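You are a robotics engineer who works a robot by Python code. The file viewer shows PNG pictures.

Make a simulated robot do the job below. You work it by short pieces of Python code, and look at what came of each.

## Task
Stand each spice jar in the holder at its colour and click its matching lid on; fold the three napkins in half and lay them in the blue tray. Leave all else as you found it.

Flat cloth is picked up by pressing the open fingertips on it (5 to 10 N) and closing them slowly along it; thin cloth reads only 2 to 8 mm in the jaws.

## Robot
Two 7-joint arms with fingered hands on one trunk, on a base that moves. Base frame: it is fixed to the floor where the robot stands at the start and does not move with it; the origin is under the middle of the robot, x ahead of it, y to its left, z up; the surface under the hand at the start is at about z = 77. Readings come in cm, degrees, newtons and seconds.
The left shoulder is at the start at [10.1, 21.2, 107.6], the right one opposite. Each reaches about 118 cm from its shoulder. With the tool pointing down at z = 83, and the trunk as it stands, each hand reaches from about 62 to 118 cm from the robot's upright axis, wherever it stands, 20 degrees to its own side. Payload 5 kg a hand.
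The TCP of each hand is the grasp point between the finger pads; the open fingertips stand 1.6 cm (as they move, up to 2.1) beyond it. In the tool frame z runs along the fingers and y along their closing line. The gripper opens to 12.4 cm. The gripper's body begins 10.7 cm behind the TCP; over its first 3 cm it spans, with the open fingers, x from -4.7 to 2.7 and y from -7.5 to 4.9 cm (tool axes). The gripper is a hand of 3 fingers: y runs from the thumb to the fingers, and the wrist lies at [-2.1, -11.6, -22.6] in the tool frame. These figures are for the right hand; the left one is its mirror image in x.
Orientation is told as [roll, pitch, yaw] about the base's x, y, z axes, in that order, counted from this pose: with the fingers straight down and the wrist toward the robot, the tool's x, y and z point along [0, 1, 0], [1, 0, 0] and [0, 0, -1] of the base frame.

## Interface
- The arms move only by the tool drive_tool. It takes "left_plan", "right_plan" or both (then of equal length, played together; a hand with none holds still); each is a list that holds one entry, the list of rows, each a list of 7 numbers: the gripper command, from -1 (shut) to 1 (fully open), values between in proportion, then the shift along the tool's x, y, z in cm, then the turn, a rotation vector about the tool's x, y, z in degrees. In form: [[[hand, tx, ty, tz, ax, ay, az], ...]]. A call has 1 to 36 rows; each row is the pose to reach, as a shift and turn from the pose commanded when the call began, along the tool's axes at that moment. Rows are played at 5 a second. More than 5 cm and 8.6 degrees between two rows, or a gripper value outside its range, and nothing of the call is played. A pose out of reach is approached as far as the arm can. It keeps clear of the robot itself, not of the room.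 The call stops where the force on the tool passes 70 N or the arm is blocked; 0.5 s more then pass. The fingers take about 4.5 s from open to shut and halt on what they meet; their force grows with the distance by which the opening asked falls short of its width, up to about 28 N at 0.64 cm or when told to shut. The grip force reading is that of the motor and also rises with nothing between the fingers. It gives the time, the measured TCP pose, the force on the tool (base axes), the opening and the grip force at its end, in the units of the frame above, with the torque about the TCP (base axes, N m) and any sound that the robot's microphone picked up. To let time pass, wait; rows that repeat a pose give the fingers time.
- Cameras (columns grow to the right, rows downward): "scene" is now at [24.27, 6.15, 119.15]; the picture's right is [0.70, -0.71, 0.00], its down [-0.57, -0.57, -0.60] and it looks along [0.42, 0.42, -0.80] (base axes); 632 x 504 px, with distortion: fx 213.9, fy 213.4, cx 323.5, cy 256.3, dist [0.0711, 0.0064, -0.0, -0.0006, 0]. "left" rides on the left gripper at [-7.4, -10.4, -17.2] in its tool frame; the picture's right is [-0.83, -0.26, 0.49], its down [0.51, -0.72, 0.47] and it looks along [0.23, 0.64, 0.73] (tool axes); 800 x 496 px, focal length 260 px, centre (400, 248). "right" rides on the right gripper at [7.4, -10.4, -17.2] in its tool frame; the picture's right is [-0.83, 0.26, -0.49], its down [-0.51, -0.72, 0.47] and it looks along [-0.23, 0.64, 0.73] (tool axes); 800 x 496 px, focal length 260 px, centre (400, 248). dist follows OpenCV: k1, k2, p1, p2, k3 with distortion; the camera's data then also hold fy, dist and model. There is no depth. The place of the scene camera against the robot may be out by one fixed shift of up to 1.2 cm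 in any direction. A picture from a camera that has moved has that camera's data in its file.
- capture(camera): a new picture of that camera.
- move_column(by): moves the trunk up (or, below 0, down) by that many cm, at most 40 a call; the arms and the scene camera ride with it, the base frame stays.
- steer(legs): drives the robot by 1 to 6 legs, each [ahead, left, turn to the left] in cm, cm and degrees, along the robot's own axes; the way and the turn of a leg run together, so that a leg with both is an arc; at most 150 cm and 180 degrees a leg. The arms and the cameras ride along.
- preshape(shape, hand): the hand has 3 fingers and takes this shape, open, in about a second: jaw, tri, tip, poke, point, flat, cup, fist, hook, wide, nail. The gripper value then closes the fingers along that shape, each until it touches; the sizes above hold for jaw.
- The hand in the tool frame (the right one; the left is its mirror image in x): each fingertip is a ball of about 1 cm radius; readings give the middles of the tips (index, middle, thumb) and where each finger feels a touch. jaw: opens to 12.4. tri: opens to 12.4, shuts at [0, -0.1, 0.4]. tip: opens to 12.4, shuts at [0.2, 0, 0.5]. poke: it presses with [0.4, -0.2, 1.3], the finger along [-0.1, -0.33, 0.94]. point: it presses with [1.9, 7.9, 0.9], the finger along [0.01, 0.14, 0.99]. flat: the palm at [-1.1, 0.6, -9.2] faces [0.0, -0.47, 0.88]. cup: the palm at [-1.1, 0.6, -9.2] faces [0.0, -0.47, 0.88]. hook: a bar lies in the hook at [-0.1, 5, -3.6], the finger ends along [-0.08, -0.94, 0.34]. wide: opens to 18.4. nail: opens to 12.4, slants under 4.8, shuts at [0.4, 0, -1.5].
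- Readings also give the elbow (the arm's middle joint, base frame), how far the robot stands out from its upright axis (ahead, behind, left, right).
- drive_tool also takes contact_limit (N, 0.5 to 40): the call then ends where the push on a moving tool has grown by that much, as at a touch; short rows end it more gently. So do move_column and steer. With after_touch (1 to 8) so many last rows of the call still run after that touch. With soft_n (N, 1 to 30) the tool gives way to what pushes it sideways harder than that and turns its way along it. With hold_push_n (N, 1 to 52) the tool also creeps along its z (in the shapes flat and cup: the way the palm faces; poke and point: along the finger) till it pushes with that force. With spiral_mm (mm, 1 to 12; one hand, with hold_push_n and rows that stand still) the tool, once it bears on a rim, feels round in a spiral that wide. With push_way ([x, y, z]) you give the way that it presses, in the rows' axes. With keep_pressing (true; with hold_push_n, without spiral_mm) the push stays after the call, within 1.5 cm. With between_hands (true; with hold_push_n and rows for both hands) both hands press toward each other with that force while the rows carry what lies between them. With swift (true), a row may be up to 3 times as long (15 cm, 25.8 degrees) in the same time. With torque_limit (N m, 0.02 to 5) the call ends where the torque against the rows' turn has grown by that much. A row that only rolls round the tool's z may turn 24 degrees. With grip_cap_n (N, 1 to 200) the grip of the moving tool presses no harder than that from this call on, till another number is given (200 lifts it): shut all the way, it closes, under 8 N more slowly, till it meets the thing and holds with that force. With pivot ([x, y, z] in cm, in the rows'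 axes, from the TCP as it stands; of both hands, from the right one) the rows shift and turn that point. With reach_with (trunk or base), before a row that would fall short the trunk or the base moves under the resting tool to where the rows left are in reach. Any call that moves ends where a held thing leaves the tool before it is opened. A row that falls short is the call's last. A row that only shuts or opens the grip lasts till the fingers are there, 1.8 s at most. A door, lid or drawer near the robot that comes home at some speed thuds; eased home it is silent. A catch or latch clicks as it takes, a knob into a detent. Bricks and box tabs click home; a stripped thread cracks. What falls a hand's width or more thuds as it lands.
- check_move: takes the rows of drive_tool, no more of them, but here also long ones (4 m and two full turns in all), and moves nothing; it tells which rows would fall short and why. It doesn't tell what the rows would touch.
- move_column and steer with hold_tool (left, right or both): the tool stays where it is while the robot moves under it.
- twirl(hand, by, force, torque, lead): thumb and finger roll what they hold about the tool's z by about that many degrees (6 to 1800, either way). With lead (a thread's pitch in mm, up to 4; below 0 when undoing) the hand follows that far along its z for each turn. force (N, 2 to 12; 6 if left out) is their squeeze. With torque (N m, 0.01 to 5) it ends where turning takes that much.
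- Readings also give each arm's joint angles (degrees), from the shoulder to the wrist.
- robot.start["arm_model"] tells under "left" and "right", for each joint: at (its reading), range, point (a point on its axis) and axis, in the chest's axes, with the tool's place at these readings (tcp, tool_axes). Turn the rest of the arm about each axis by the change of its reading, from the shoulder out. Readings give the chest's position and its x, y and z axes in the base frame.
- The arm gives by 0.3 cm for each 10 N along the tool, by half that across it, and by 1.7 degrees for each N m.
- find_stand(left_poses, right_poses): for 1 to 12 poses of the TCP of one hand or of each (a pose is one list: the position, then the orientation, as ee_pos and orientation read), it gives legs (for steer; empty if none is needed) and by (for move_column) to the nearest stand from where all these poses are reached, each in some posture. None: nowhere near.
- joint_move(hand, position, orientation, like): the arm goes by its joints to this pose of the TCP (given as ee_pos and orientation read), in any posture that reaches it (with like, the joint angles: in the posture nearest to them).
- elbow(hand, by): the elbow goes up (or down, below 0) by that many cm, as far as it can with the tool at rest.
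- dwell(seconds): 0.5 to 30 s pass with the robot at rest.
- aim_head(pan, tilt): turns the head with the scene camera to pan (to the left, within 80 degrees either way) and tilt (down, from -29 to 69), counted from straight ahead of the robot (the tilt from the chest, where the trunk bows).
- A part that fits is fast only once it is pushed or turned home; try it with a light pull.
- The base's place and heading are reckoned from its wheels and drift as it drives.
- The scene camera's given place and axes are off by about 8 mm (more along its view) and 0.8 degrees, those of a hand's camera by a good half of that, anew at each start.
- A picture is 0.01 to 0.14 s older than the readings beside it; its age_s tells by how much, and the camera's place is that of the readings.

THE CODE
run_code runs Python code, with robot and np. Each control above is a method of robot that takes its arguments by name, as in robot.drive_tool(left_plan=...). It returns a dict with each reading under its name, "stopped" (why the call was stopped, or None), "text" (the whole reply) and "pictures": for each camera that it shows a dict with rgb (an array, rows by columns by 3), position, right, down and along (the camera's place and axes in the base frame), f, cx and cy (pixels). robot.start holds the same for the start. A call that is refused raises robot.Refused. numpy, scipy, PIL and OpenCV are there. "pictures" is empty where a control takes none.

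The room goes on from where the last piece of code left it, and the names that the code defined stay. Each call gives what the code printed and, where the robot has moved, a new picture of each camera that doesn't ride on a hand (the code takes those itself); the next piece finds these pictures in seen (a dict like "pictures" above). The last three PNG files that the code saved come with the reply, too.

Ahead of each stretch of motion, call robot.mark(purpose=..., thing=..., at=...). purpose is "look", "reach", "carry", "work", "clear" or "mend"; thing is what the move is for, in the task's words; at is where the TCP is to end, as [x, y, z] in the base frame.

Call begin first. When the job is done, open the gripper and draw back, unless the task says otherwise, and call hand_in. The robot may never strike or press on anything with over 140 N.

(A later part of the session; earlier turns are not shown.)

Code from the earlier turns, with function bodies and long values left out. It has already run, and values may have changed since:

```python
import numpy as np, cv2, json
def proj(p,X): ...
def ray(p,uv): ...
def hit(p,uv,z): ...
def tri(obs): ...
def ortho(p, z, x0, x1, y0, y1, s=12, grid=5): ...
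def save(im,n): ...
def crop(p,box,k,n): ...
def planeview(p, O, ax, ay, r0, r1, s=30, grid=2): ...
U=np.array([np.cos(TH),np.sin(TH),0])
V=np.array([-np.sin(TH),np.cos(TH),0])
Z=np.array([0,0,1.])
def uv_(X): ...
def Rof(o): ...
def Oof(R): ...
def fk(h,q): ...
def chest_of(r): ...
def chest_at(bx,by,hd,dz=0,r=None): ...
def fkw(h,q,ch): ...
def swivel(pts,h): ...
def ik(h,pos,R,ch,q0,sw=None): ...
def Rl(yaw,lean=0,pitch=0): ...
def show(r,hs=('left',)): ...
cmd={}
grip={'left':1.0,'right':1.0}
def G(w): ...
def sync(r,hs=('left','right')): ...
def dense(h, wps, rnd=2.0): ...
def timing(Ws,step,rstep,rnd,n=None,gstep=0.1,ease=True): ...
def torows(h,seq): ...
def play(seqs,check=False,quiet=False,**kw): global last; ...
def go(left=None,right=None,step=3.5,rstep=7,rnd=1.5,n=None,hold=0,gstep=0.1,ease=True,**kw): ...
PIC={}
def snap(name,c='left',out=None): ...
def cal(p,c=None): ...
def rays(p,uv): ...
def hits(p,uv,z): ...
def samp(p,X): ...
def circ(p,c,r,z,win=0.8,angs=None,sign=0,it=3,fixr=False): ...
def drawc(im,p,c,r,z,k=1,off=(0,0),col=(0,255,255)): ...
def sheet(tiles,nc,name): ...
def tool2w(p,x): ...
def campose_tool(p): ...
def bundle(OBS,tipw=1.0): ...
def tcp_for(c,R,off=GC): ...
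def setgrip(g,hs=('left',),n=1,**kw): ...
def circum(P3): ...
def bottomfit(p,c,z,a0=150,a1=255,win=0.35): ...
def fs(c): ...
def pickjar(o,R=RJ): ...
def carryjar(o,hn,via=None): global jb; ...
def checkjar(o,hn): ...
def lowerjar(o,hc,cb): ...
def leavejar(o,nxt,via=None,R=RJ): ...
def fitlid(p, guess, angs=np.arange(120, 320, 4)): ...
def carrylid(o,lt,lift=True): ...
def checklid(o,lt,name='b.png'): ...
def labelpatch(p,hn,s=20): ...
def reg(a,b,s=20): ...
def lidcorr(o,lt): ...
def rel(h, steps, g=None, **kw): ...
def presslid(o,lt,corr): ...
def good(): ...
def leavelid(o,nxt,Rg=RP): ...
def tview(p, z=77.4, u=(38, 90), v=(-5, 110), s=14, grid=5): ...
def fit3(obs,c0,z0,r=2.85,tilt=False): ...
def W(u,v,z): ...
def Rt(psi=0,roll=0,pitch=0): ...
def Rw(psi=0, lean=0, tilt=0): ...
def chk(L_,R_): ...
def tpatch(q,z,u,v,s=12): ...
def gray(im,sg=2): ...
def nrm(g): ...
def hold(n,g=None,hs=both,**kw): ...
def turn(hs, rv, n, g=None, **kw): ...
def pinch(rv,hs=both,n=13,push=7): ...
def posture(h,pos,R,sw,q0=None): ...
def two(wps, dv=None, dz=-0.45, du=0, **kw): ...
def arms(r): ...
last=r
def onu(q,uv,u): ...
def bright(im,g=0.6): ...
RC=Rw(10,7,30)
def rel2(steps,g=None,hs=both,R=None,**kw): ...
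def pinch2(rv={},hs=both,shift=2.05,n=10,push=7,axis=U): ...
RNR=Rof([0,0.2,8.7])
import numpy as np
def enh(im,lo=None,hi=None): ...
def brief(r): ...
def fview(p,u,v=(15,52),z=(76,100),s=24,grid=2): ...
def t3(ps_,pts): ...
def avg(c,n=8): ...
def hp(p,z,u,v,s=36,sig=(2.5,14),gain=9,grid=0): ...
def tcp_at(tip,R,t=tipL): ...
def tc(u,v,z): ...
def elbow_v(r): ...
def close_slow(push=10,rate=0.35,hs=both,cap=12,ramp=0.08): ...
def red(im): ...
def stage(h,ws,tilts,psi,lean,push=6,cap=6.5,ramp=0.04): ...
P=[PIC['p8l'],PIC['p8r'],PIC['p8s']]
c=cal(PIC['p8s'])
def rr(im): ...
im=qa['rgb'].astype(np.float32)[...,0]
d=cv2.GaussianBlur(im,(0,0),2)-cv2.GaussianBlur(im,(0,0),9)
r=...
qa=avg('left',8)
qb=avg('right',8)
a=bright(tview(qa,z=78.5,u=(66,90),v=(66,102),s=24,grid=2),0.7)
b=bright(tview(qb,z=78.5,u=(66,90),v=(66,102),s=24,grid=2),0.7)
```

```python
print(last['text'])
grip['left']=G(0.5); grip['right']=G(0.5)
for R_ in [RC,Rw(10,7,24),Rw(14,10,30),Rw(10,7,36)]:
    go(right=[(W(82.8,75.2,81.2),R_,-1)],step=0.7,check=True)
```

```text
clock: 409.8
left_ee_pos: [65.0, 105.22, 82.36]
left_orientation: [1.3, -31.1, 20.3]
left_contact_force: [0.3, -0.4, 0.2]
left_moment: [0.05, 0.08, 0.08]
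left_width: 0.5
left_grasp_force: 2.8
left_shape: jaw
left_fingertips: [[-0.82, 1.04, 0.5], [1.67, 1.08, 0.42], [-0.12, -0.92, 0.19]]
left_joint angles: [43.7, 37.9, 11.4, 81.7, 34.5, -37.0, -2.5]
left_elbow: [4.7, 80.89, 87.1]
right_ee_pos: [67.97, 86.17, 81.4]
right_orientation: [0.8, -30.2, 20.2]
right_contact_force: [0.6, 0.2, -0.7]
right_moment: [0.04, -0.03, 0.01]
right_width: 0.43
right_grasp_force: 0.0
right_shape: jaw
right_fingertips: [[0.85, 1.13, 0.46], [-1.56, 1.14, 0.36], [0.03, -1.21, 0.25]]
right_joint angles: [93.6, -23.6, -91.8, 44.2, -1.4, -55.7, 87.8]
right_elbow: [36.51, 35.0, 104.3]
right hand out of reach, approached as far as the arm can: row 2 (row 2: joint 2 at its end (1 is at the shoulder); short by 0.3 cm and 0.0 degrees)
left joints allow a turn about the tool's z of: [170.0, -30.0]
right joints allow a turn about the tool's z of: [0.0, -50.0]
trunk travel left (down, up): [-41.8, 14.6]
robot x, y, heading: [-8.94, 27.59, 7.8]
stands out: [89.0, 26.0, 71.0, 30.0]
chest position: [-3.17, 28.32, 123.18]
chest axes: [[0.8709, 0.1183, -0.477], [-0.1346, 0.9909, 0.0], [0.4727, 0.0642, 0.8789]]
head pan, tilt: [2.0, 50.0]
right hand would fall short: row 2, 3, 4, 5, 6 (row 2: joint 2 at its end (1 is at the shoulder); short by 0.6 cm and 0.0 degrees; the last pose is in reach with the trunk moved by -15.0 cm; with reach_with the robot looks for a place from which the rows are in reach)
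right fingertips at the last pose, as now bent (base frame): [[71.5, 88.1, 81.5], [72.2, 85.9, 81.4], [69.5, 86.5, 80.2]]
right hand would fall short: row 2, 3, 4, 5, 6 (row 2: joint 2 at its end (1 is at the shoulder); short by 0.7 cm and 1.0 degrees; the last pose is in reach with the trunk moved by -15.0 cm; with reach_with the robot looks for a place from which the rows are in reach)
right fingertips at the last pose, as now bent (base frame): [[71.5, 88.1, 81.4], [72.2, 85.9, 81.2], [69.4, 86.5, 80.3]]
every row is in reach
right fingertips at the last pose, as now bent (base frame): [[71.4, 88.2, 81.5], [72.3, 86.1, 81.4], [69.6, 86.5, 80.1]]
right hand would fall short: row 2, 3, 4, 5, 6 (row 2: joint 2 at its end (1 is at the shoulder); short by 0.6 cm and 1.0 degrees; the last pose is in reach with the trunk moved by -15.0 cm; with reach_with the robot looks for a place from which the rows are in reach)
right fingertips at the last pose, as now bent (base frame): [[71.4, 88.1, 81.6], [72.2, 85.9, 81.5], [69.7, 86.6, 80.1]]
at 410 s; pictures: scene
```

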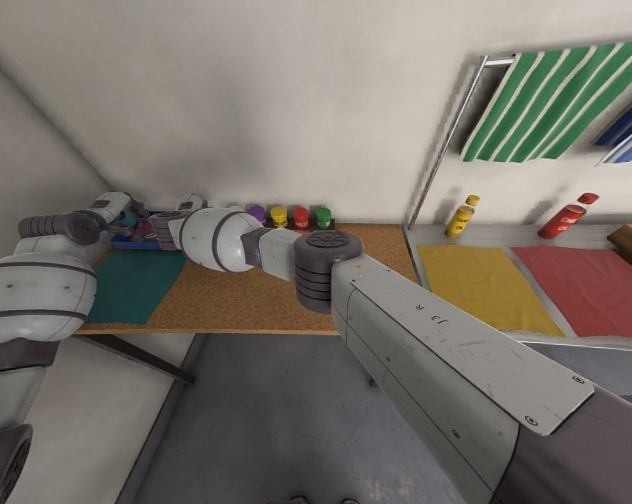

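```python
RD=Rw(14,10,30)
robot.mark(purpose='mend',thing='pink napkin',at=list(W(82.4,75.1,81.2)))
pL=cmd['left'][0].copy()
r=play({'left':[(pL,RC,g) for g in (G(0.4),-1,-1,-1,-1)],
        'right':[(W(80.4,74.95,81.2),Rw(12,8.5,30),G(0.9)),(W(80.6,75.0,80.85),RD,G(0.9)),(W(80.6,75.0,80.85),RD,G(0.9)),(W(80.6,75.0,80.85),RD,-1),(W(80.6,75.0,80.85),RD,-1)]},grip_cap_n=14,quiet=True); brief(r)
qa=avg('left',8); qb=avg('right',8)
save(np.vstack([np.hstack([rr(crop(qa,(340,250,480,350),6,None)),rr(crop(qb,(110,140,250,240),6,None))]),np.hstack([rr(crop(qa,(600,140,740,240),6,None)),rr(crop(qb,(330,260,470,360),6,None))])]),'a.png')
```

```text
t 412.2 None
  left [80.15 94.14 82.39] F [0.4, -0.4, 0.4] w 0.0 gf 13.8 tips [[-0.9, 0.42, 0.43], [1.55, 0.32, 0.5], [0.05, -1.19, 0.51]] touch None
  right [80.57 75.03 80.9 ] F [0.5, 0.3, -1.1] w 0.0 gf 14.3 tips [[0.88, 0.53, 0.52], [-1.56, 0.49, 0.22], [-0.14, -0.66, 0.21]] touch None
at 412 s; pictures: scene, a.png
```

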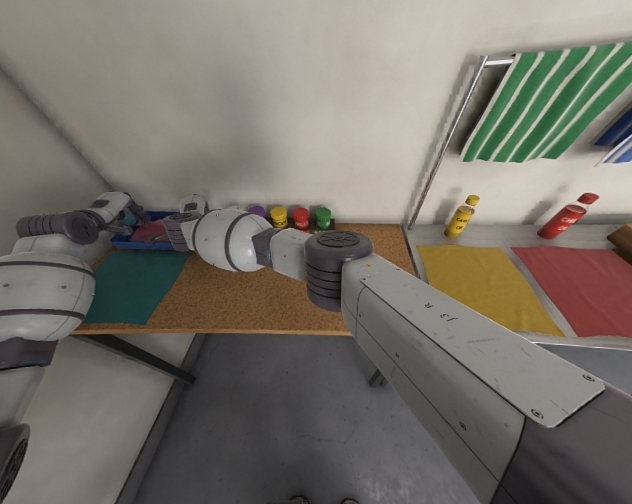

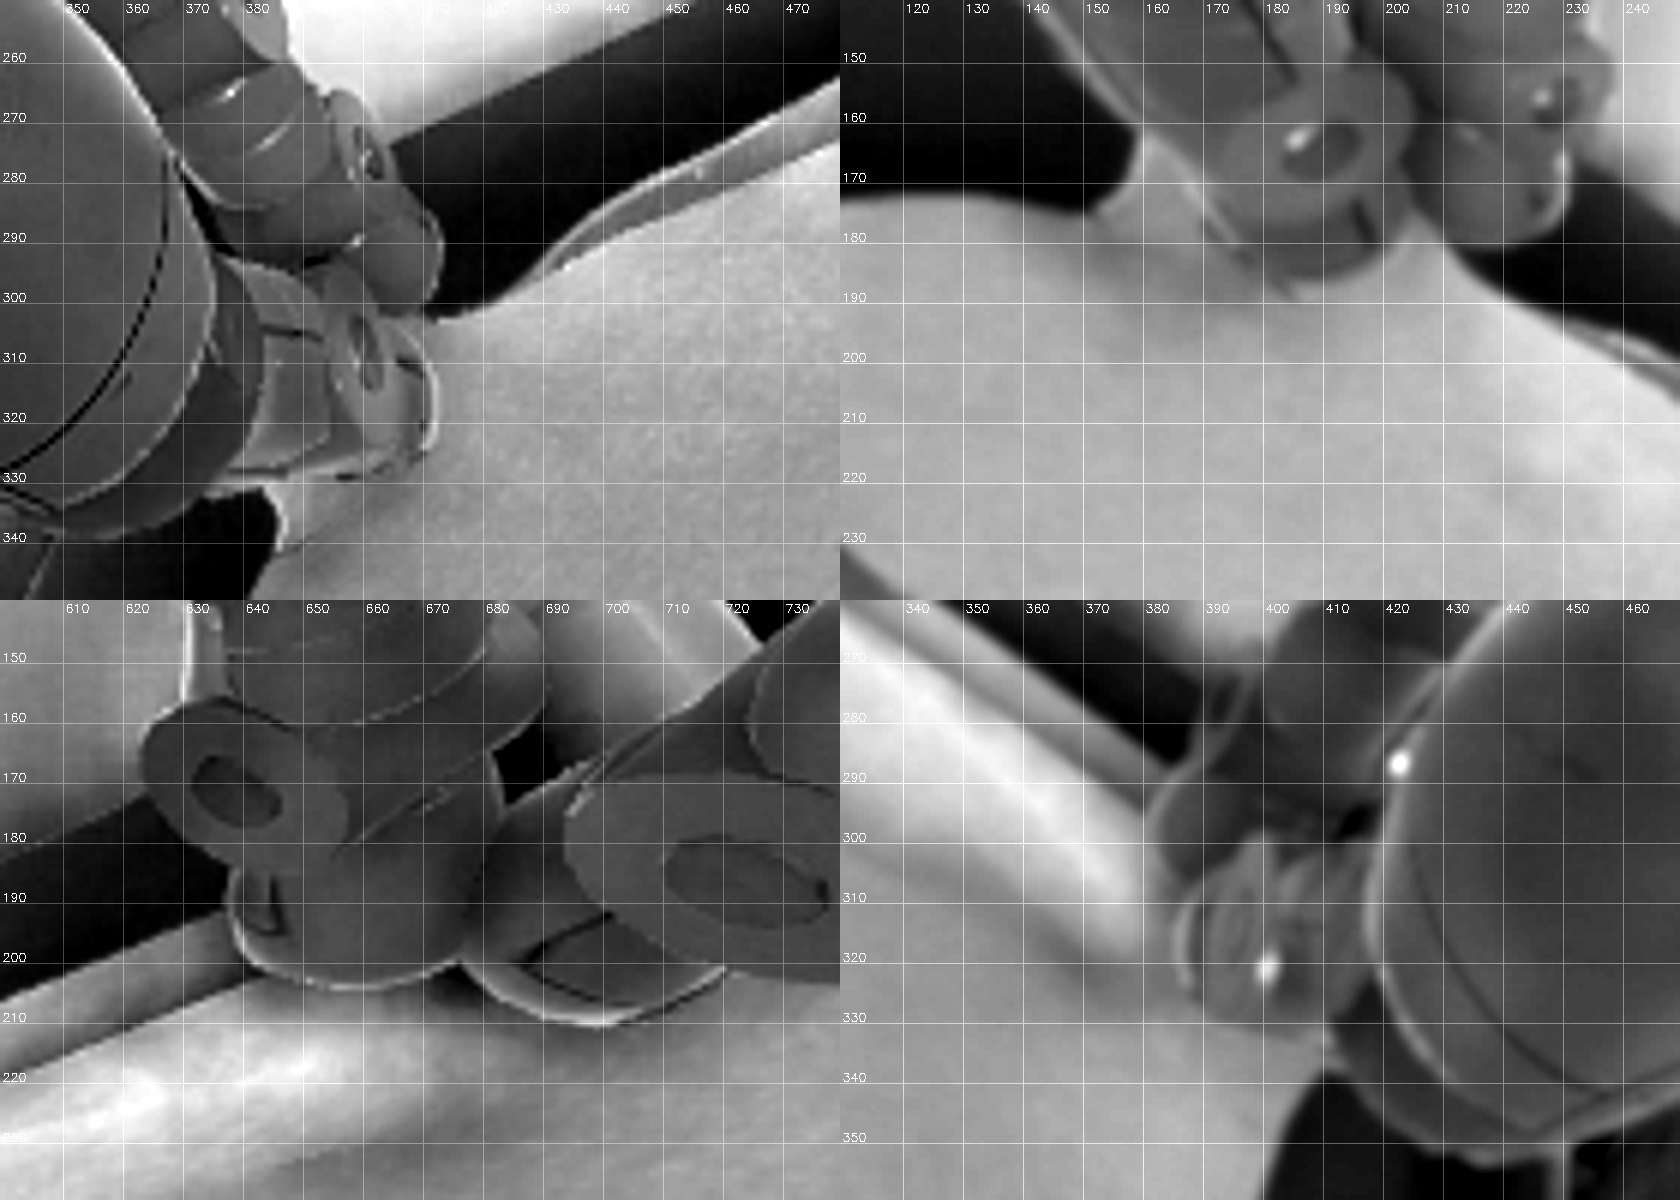

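```python
robot.mark(purpose='work',thing='pink napkin',at=list(W(82.9,75.1,80.2)))
r=go(left=[(W(80.2,94.1,82.1),RC),(W(81.4,94.1,81.7),RC)],right=[(W(80.5,75.1,80.1),RD),(W(82.9,75.1,80.1),RD)],step=0.45,rnd=0.15,contact_limit=3,quiet=True); brief(r); print(r['text'].count('out of reach'))
qa=avg('left',8); qb=avg('right',8); PIC['p11l']=qa; PIC['p11r']=qb
a=bright(tview(qa,z=78.5,u=(66,90),v=(66,102),s=24,grid=2),0.7)
b=bright(tview(qb,z=78.5,u=(66,90),v=(66,102),s=24,grid=2),0.7)
save(np.hstack([a,b]),'a.png')
save(bright(np.vstack([cv2.resize(qa['rgb'][150:480,350:800],None,fx=2.5,fy=2.5,interpolation=cv2.INTER_CUBIC),cv2.resize(qb['rgb'][150:496,0:450],None,fx=2.5,fy=2.5,interpolation=cv2.INTER_CUBIC)]),0.7),'b.png')
```

```text
t 414.4 None
  left [81.4 94.1 81.8] F [0.3, 0.1, 0.2] w 0.0 gf 14.2 tips [[-0.9, 0.42, 0.43], [1.59, 0.28, 0.49], [0.05, -1.19, 0.51]] touch None
  right [82.6  74.98 80.05] F [0.4, 0.3, -0.9] w 0.0 gf 13.9 tips [[0.88, 0.53, 0.52], [-1.56, 0.49, 0.22], [-0.14, -0.66, 0.21]] touch None
0
at 414 s; pictures: scene, a.png, b.png
```

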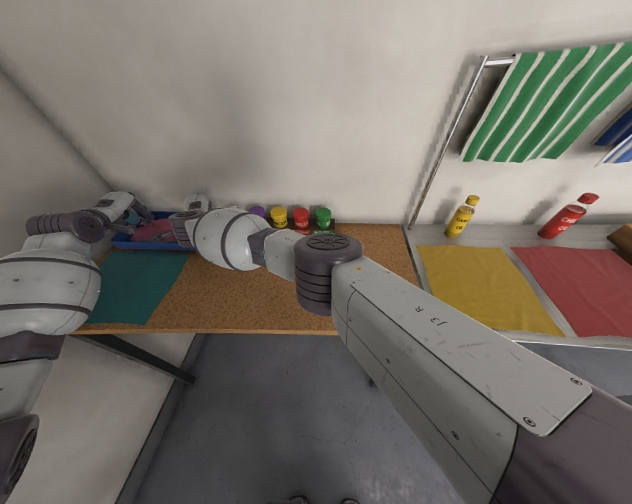

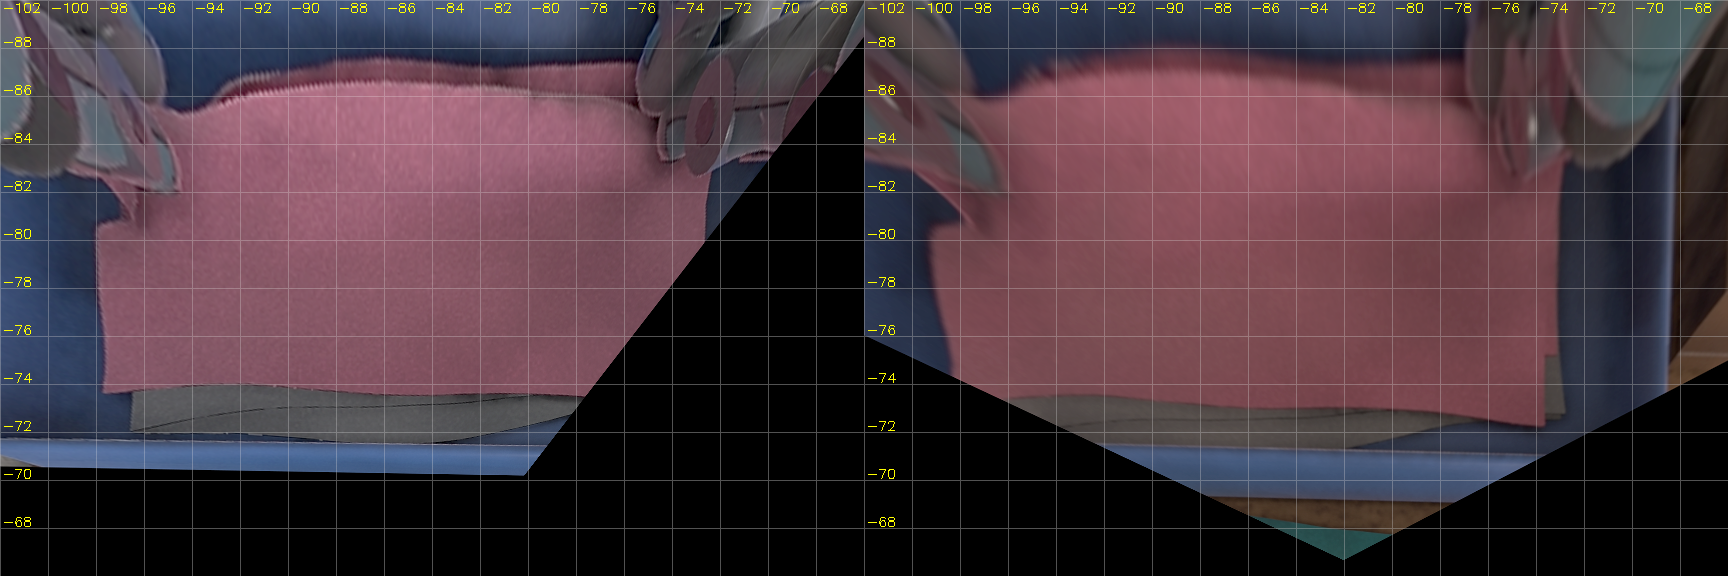

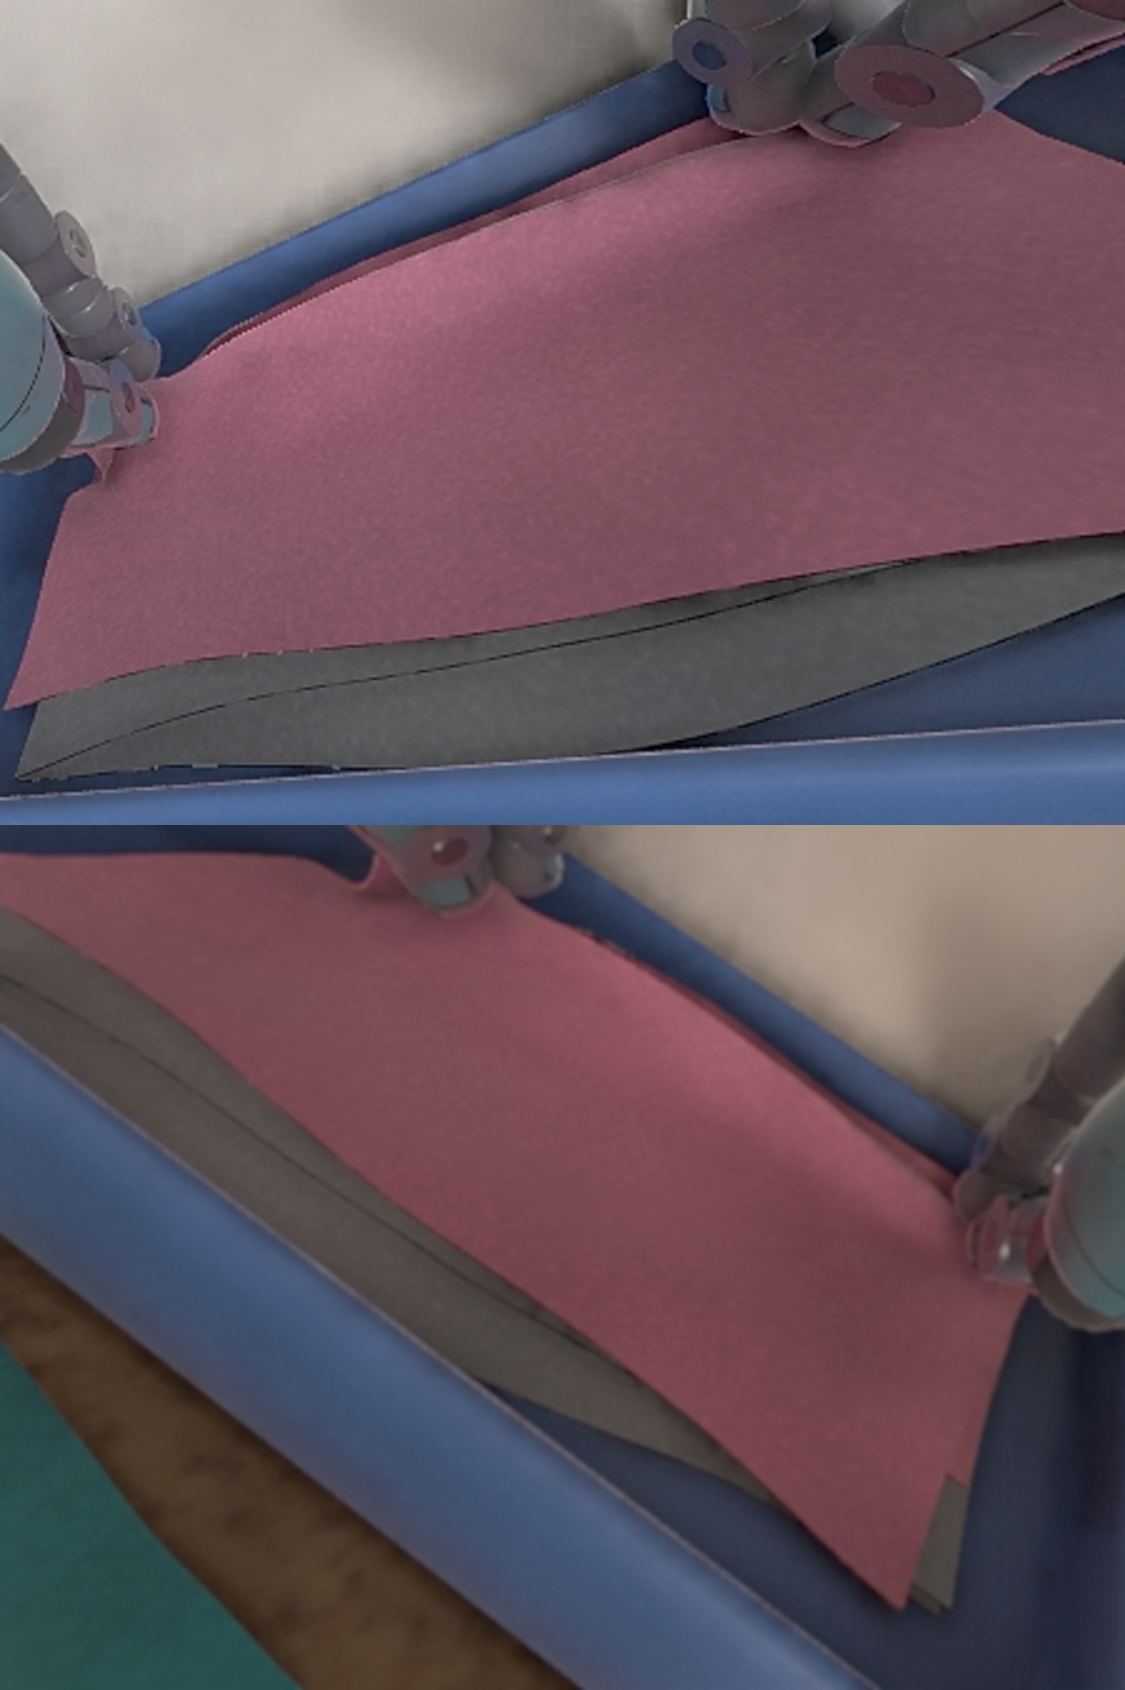

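```python
robot.mark(purpose='work',thing='pink napkin',at=list(W(79.3,76,79.6)))
r=go(right=[(W(82.0,75.2,81.3),RD),(W(78.5,76,81.0),RD),(W(78.2,76,80.0),RD)],step=1.0,rnd=0.4,quiet=True); brief(r)
p=cmd['right'][0].copy()
r=play({'right':[(p-Z*0.1*i,RD,-1) for i in range(1,14)]},contact_limit=0.8,quiet=True); brief(r)
p=cmd['right'][0].copy()
q0=avg('right',4)
r=play({'right':[(p+U*0.25*i,RD,-1) for i in range(1,6)]},quiet=True); brief(r)
q1=avg('right',4); ql=avg('left',4)
save(np.hstack([bright(tview(q,z=78.5,u=(70,86),v=(69,85),s=36,grid=1),0.7) for q in (q0,q1,ql)]),'a.png')
```

```text
t 416.5 None
  left [81.36 94.11 81.77] F [0.1, -0.3, 0.3] w 0.0 gf 13.9 tips [[-0.9, 0.42, 0.43], [1.59, 0.28, 0.49], [0.05, -1.19, 0.51]] touch None
  right [77.93 75.87 80.03] F [1.0, 0.4, -0.6] w 0.0 gf 2.9 tips [[0.91, 0.61, 0.5], [-1.52, 0.7, 0.36], [-0.06, -0.74, 0.29]] touch None
t 418.1 stopped in row 5 (right hand): the force on the tool changed by as much as was asked; the commanded pose now lies on the row's line, as far along as the tool got
  left [81.36 94.11 81.76] F [0.0, -0.3, 0.1] w 0.0 gf 14.0 tips [[-0.9, 0.42, 0.43], [1.59, 0.28, 0.49], [0.05, -1.19, 0.51]] touch None
  right [77.92 75.85 79.68] F [0.7, 0.3, -0.3] w 0.0 gf 14.6 tips [[0.87, 0.49, 0.5], [-1.6, 0.55, 0.38], [-0.16, -0.65, 0.39]] touch None
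t 419.4 None
  left [81.36 94.11 81.76] F [0.0, -0.2, 0.2] w 0.0 gf 13.7 tips [[-0.9, 0.42, 0.43], [1.59, 0.28, 0.49], [0.05, -1.19, 0.51]] touch None
  right [79.2  75.84 79.75] F [0.8, 0.2, -0.6] w 0.0 gf 14.5 tips [[0.87, 0.49, 0.5], [-1.51, 0.49, 0.37], [-0.16, -0.65, 0.39]] touch None
at 420 s; pictures: scene, a.png
```

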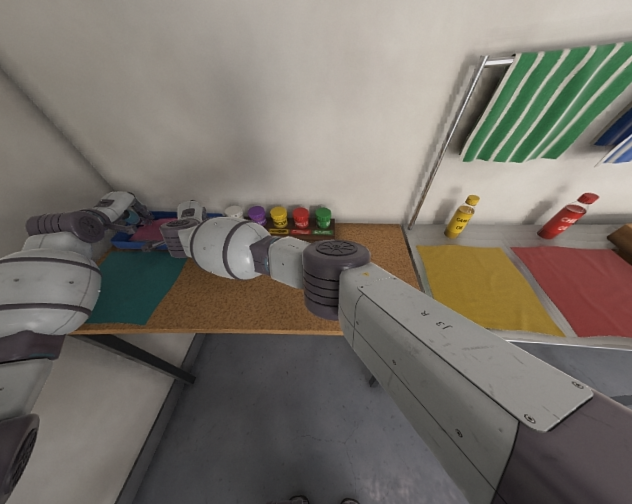

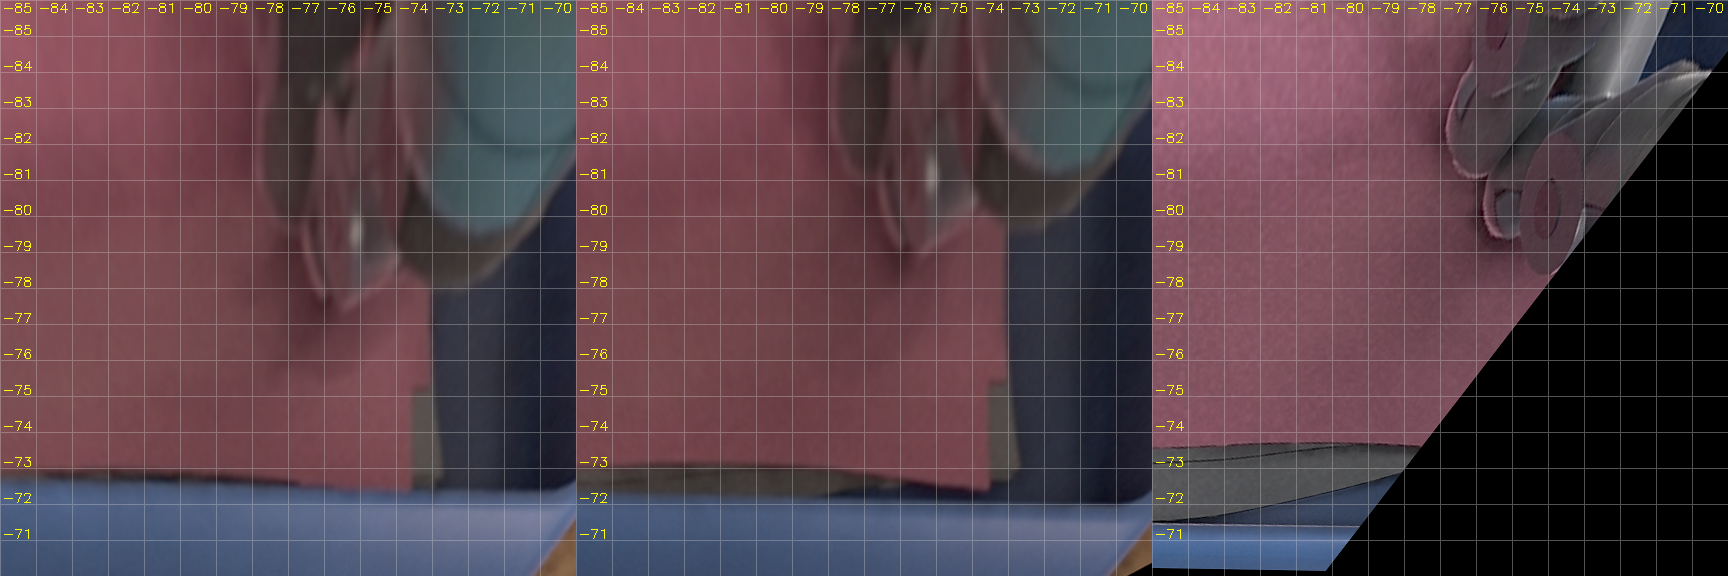

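```python
down=[float(x) for x in cmd['right'][1].T@np.array([0,0,-1.])]
p=cmd['right'][0].copy(); R_=cmd['right'][1]
r=play({'right':[(p+U*d,R_,-1) for d in [0,0,0,0.3,0.6,0.9,1.2,1.2]]},hold_push_n=1.0,push_way=down,quiet=True); brief(r)
q2=avg('right',4); ql=avg('left',4)
save(np.hstack([bright(tview(q,z=78.5,u=(70,86),v=(69,85),s=36,grid=1),0.7) for q in (q1,q2,ql)]),'a.png')
```

```text
t 422.0 None
  left [81.35 94.1  81.78] F [0.0, -0.2, 0.3] w 0.0 gf 13.4 tips [[-0.9, 0.42, 0.43], [1.59, 0.28, 0.49], [0.05, -1.19, 0.51]] touch None
  right [80.36 75.87 79.61] F [0.6, 0.6, 1.0] w 0.0 gf 14.2 tips [[0.75, 0.22, 0.52], [-1.57, 0.37, 0.37], [-0.37, -0.74, 0.27]] touch None
at 423 s; pictures: scene, a.png
```

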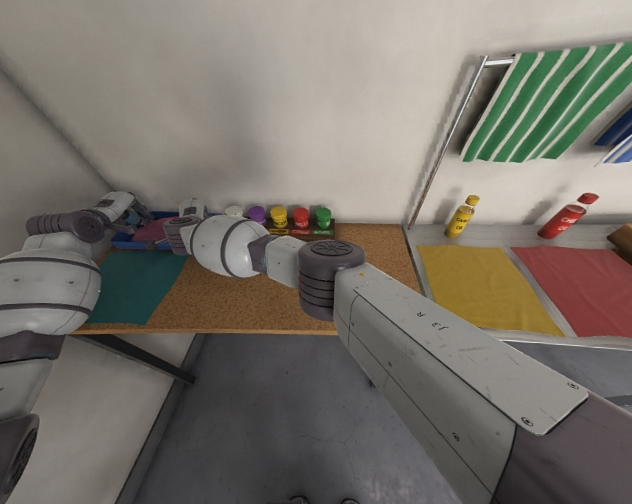

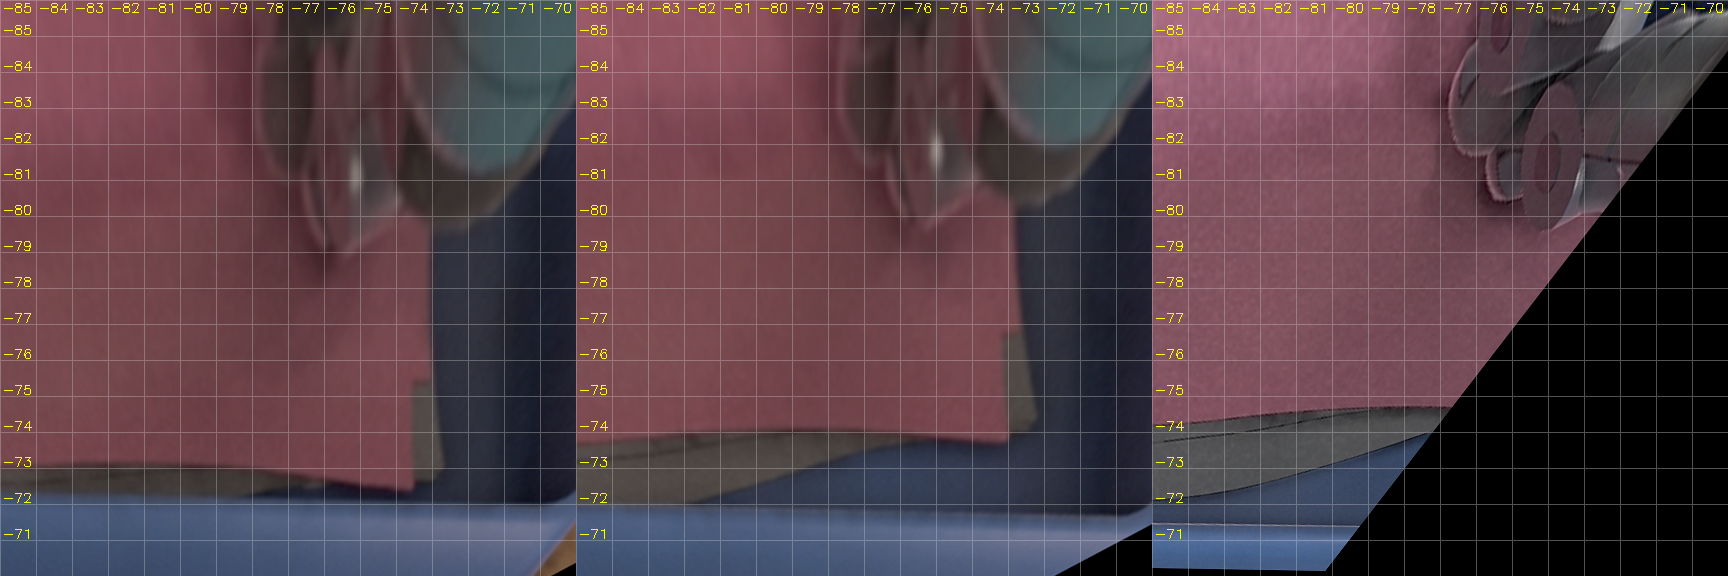

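```python
robot.mark(purpose='mend',thing='pink napkin',at=list(W(78.6,75.9,79.6)))
p=cmd['right'][0].copy(); R_=cmd['right'][1]
r=play({'right':[(p-U*d,R_,-1) for d in [0,0.45,0.9,1.35,1.8,1.8]]},hold_push_n=1.0,push_way=down,quiet=True); brief(r)
robot.mark(purpose='clear',thing='pink napkin',at=list(W(75,91,89.5)))
Ru=Rw(9,6,25)
r=go(left=[(W(81.7,94.1,82.3),RC,G(1.4)),(W(82.0,94.1,83.0),RC,G(2.6)),(W(81.2,94,86),RC,G(3)),(W(76,91.5,89.5),Ru,G(3.6))],
     right=[(W(78.5,75.8,81),RD,G(0.3)),(W(78.4,75.6,83),RD,G(1.8)),(W(78,75,86),RD,G(3)),(W(76,72.7,89),Ru,G(3.6))],step=1.5,gstep=0.08,rnd=0.4,quiet=True); brief(r); print(r['text'].count('out of reach'))
qa=avg('left',8); qb=avg('right',8); PIC['p12l']=qa; PIC['p12r']=qb
a=bright(tview(qa,z=78.5,u=(66,90),v=(66,102),s=24,grid=2),0.7)
b=bright(tview(qb,z=78.5,u=(66,90),v=(66,102),s=24,grid=2),0.7)
save(np.hstack([a,b]),'a.png')
save(bright(np.vstack([cv2.resize(qa['rgb'][190:480,350:800],None,fx=2.5,fy=2.5,interpolation=cv2.INTER_CUBIC),cv2.resize(qb['rgb'][180:496,0:450],None,fx=2.5,fy=2.5,interpolation=cv2.INTER_CUBIC)]),0.7),'b.png')
```

```text
t 424.8 None
  left [81.35 94.1  81.79] F [0.0, -0.5, 0.2] w 0.0 gf 13.8 tips [[-0.9, 0.42, 0.43], [1.59, 0.28, 0.49], [0.05, -1.19, 0.51]] touch None
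  right [78.58 75.88 79.59] F [1.2, 0.6, 1.5] w 0.0 gf 13.9 tips [[0.8, 0.26, 0.53], [-1.49, 0.39, 0.4], [-0.23, -0.62, 0.31]] touch None
t 428.5 None
  left [75.97 91.56 89.54] F [-0.1, -0.4, 0.3] w 3.6 gf 0.0 tips [[-0.86, 2.73, 0.52], [1.65, 2.7, 0.44], [0.09, -2.8, 0.34]] touch None
  right [76.04 72.81 88.96] F [1.0, 0.1, -0.5] w 3.31 gf 0.1 tips [[0.9, 2.6, 0.49], [-1.61, 2.64, 0.51], [0.03, -2.84, 0.4]] touch None
0
at 429 s; pictures: scene, a.png, b.png
```

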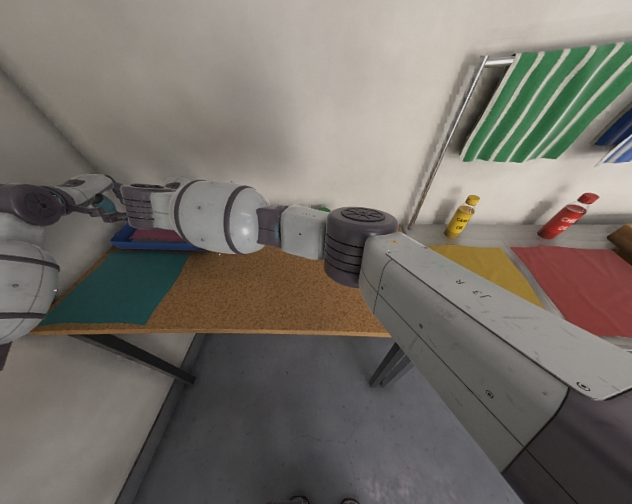

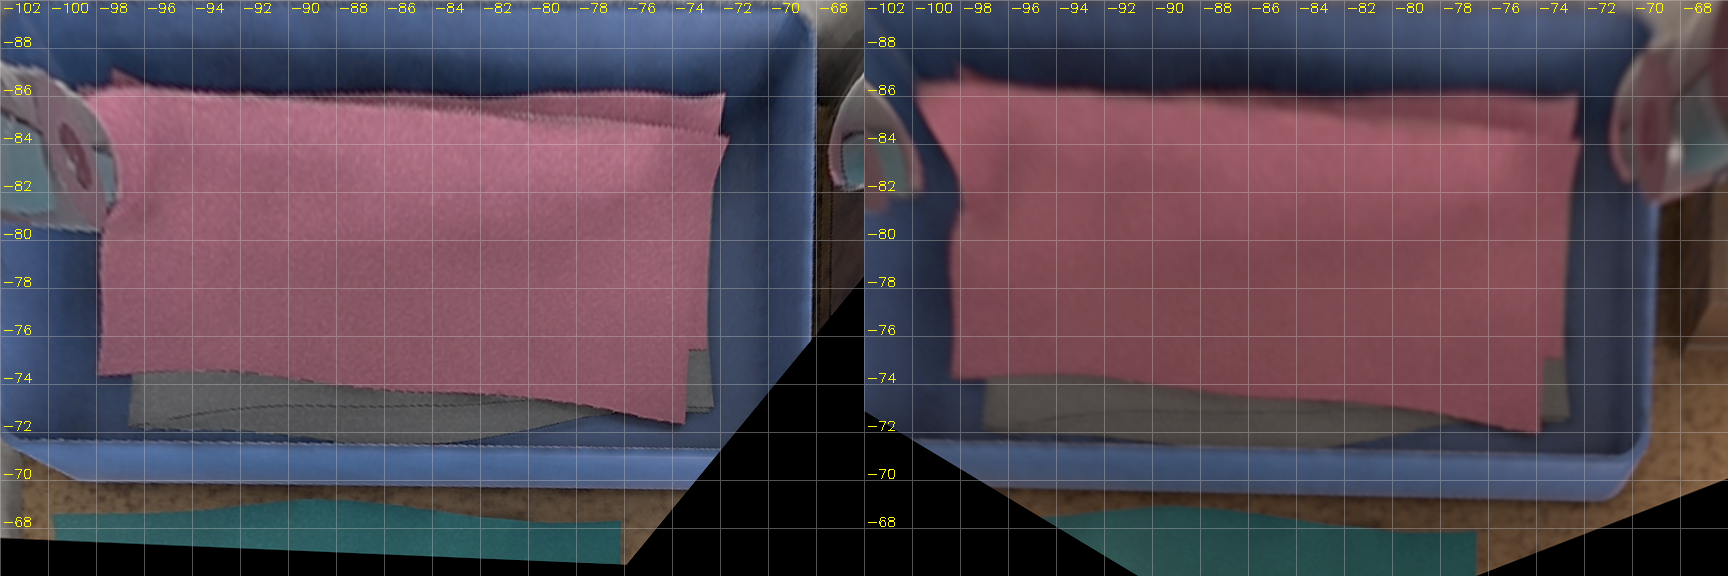

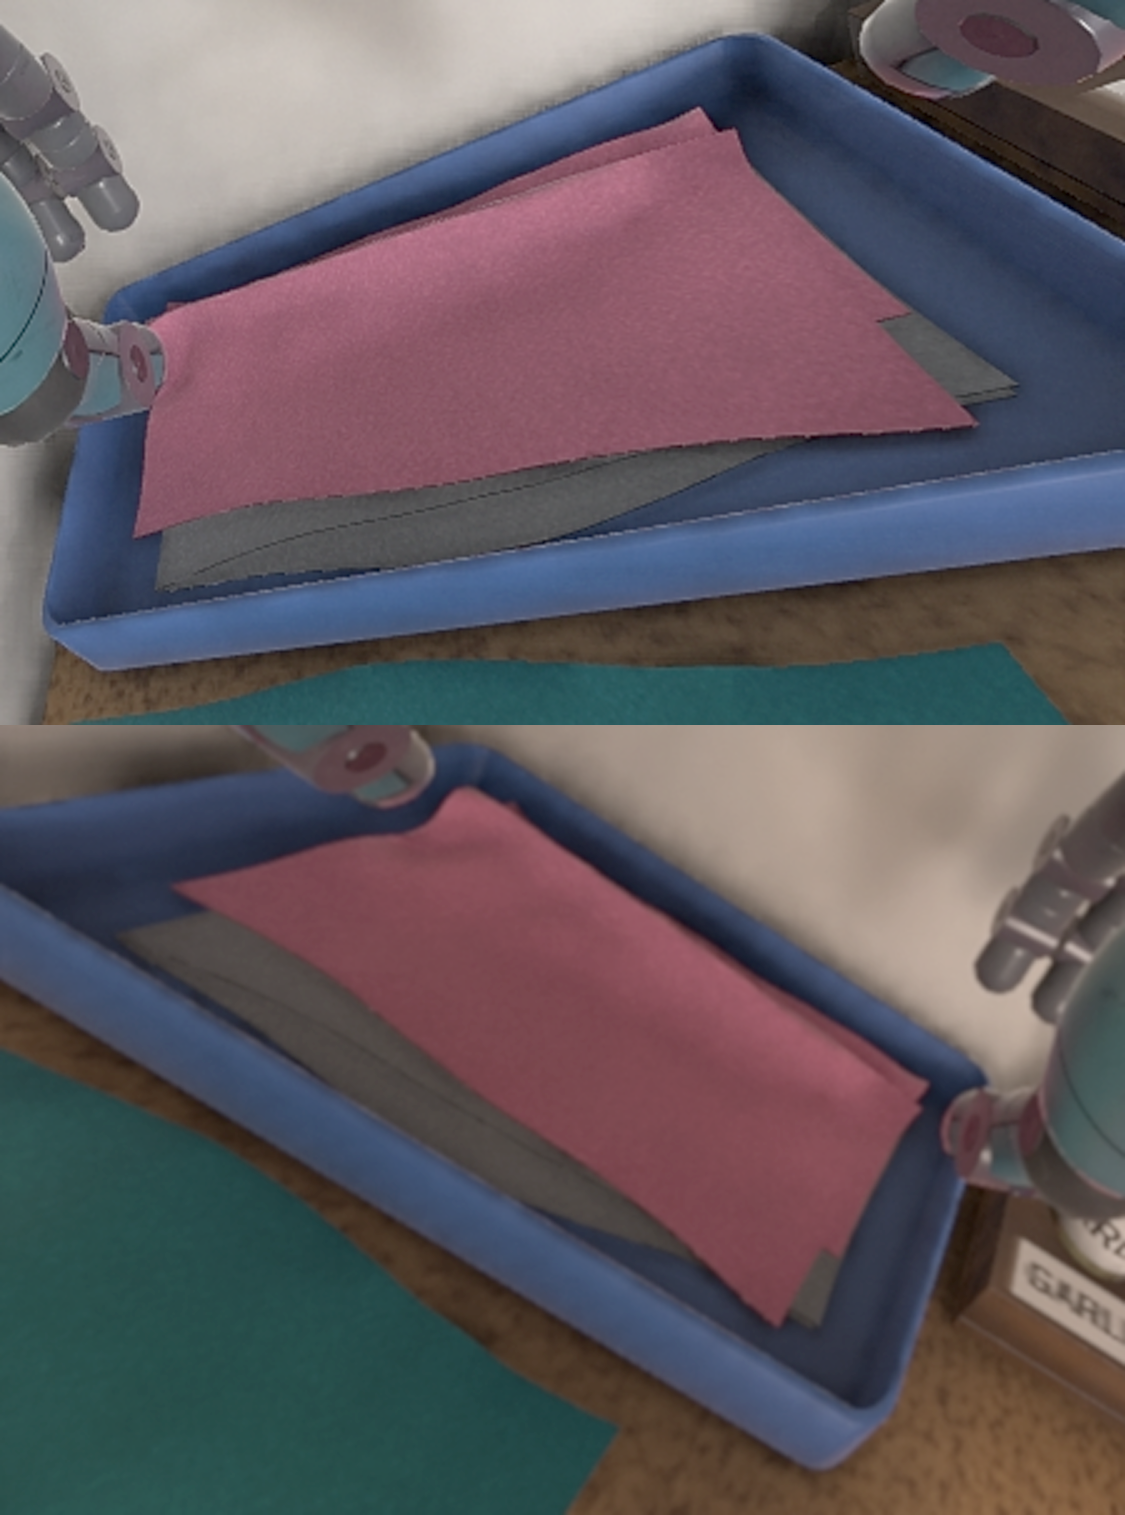

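```python
print(last['clock'],uv_(cmd['left'][0]),uv_(cmd['right'][0]))
RS=Rw(0,0.5,1.0)
robot.mark(purpose='reach',thing='teal napkin',at=list(W(56.2,79,79)))
r=go(left=[(W(67,86,89),Rw(5,4,16),G(5.5)),(W(56.8,79.5,84),RS,G(9.5)),(W(56.2,79,80.6),RS,G(10))],
     right=[(W(66.5,66.5,88.6),Rw(5,4,16),G(4.2)),(W(56.8,58.5,85),RNR,G(5.2)),(W(56.2,58,83),RNR,G(5.2))],step=3,rnd=1.5,gstep=0.09,grip_cap_n=12,quiet=True); brief(r); arms(r)
qa=avg('left',3); qb=avg('right',3); PIC['t1l']=qa; PIC['t1r']=qb
save(bright(tview(qb,z=77.45,u=(40,72),v=(66,104),s=24,grid=2),0.7),'a.png')
save(np.vstack([qa['rgb'],qb['rgb']]),'b.png')
```

```text
428.5 [76.  91.5 89.5] [76.  72.7 89. ]
t 431.8 None
  left [56.1  79.04 80.74] F [-0.2, -0.2, 0.4] w 9.54 gf 0.0 tips [[-0.91, 5.81, 0.54], [1.68, 5.78, 0.44], [0.02, -5.91, 0.23]] touch None
  right [56.2  58.03 83.18] F [0.5, 0.0, -0.6] w 5.04 gf 0.1 tips [[0.92, 3.61, 0.5], [-1.62, 3.53, 0.52], [0.01, -3.66, 0.3]] touch None
left tcp [56.1  79.04 80.74] swivel 49 elbow [ 2. 84. 89.] bulge [28. 83. 97.] wrist [ 44.  81. 103.]
right tcp [56.2  58.03 83.18] swivel 70 elbow [ 46.  12. 103.] bulge [ 47.  39. 104.] wrist [ 45.  56. 106.]
at 432 s; pictures: scene, a.png, b.png
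```

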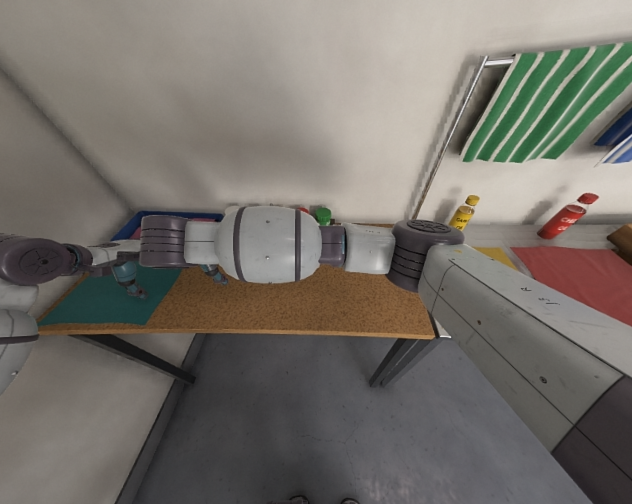

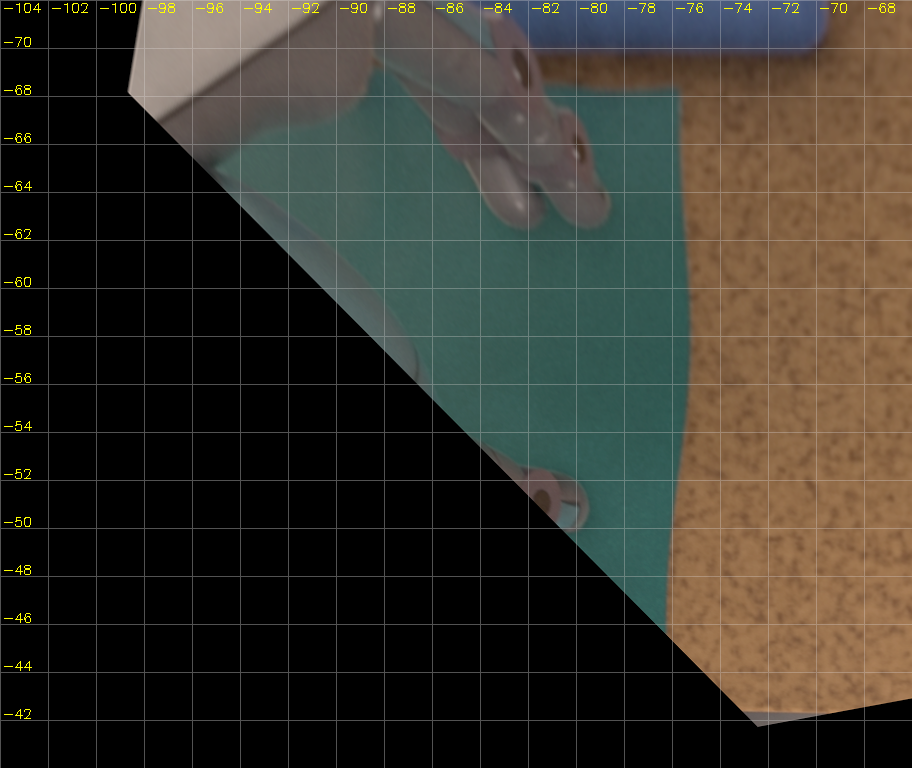

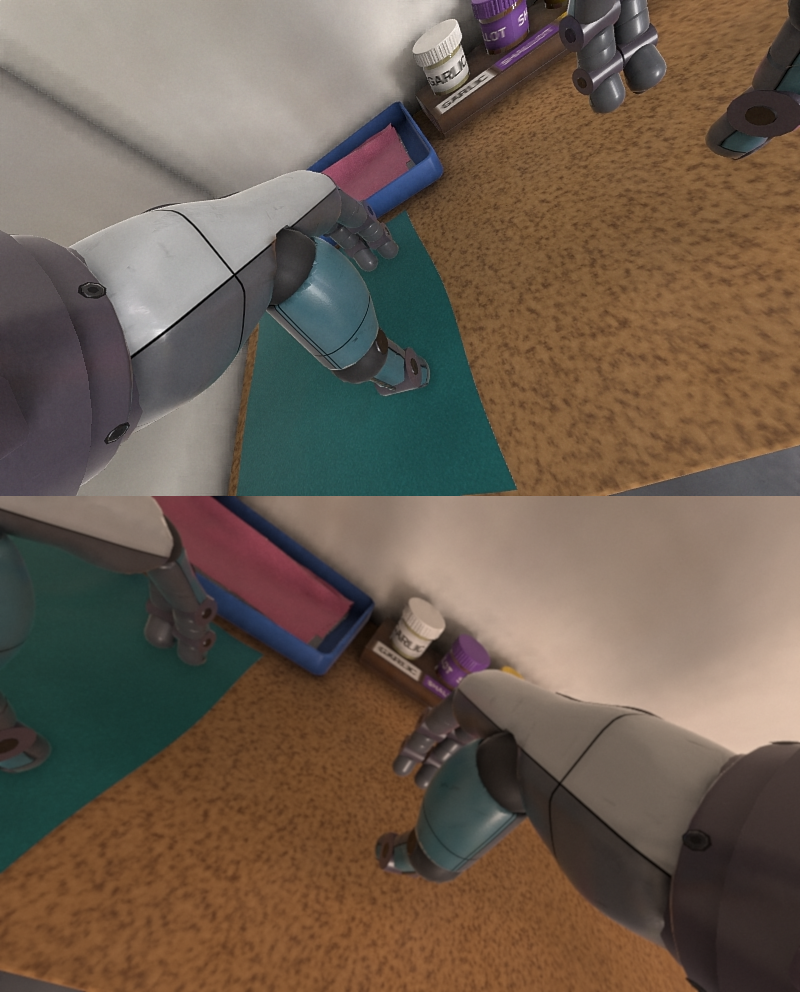

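```python
robot.mark(purpose='work',thing='teal napkin',at=list(W(56.2,62.4,78.95)))
r=go(left=[(W(56.2,78.4,79.25),RS,G(10))],right=[(W(55.6,42.5,82.5),RNR,G(5.2))],step=3,quiet=True)
r=hold(3,hs=('left',),hold_push_n=6,quiet=True); brief(r); print(r['left_moment'])
t=r.get('left_touch')
if t and t[0] is not None and t[2] is not None:
    p=cmd['left'][0].copy(); R_=cmd['left'][1]
    ds=[0.6,1.8]+list(np.linspace(3.3,14.2,8))+[15.4,16]
    r=play({'left':[(p-V*d,R_,grip['left']) for d in ds]},hold_push_n=6,quiet=True); brief(r); print(r['left_moment'])
ps=snap('t2s','scene'); qa=avg('left',3); qb=avg('right',3)
save(np.hstack([bright(tview(q,z=77.45,u=(40,72),v=(54,90),s=24,grid=2),0.7) for q in (qa,ps)]),'a.png')
```

```text
t 434.5 None
  left [56.16 78.44 78.86] F [-0.4, 0.0, 4.5] w 9.86 gf 0.1 tips [[-0.9, 5.95, 0.38], [1.58, 5.86, 0.53], [0.01, -6.06, 0.26]] touch None
  right [55.56 42.54 82.81] F [0.5, 0.1, -0.5] w 5.04 gf 0.0 tips [[0.92, 3.61, 0.5], [-1.62, 3.53, 0.52], [0.01, -3.66, 0.3]] touch None
[0.07, 0.04, 0.03]
at 435 s; pictures: scene, a.png
```

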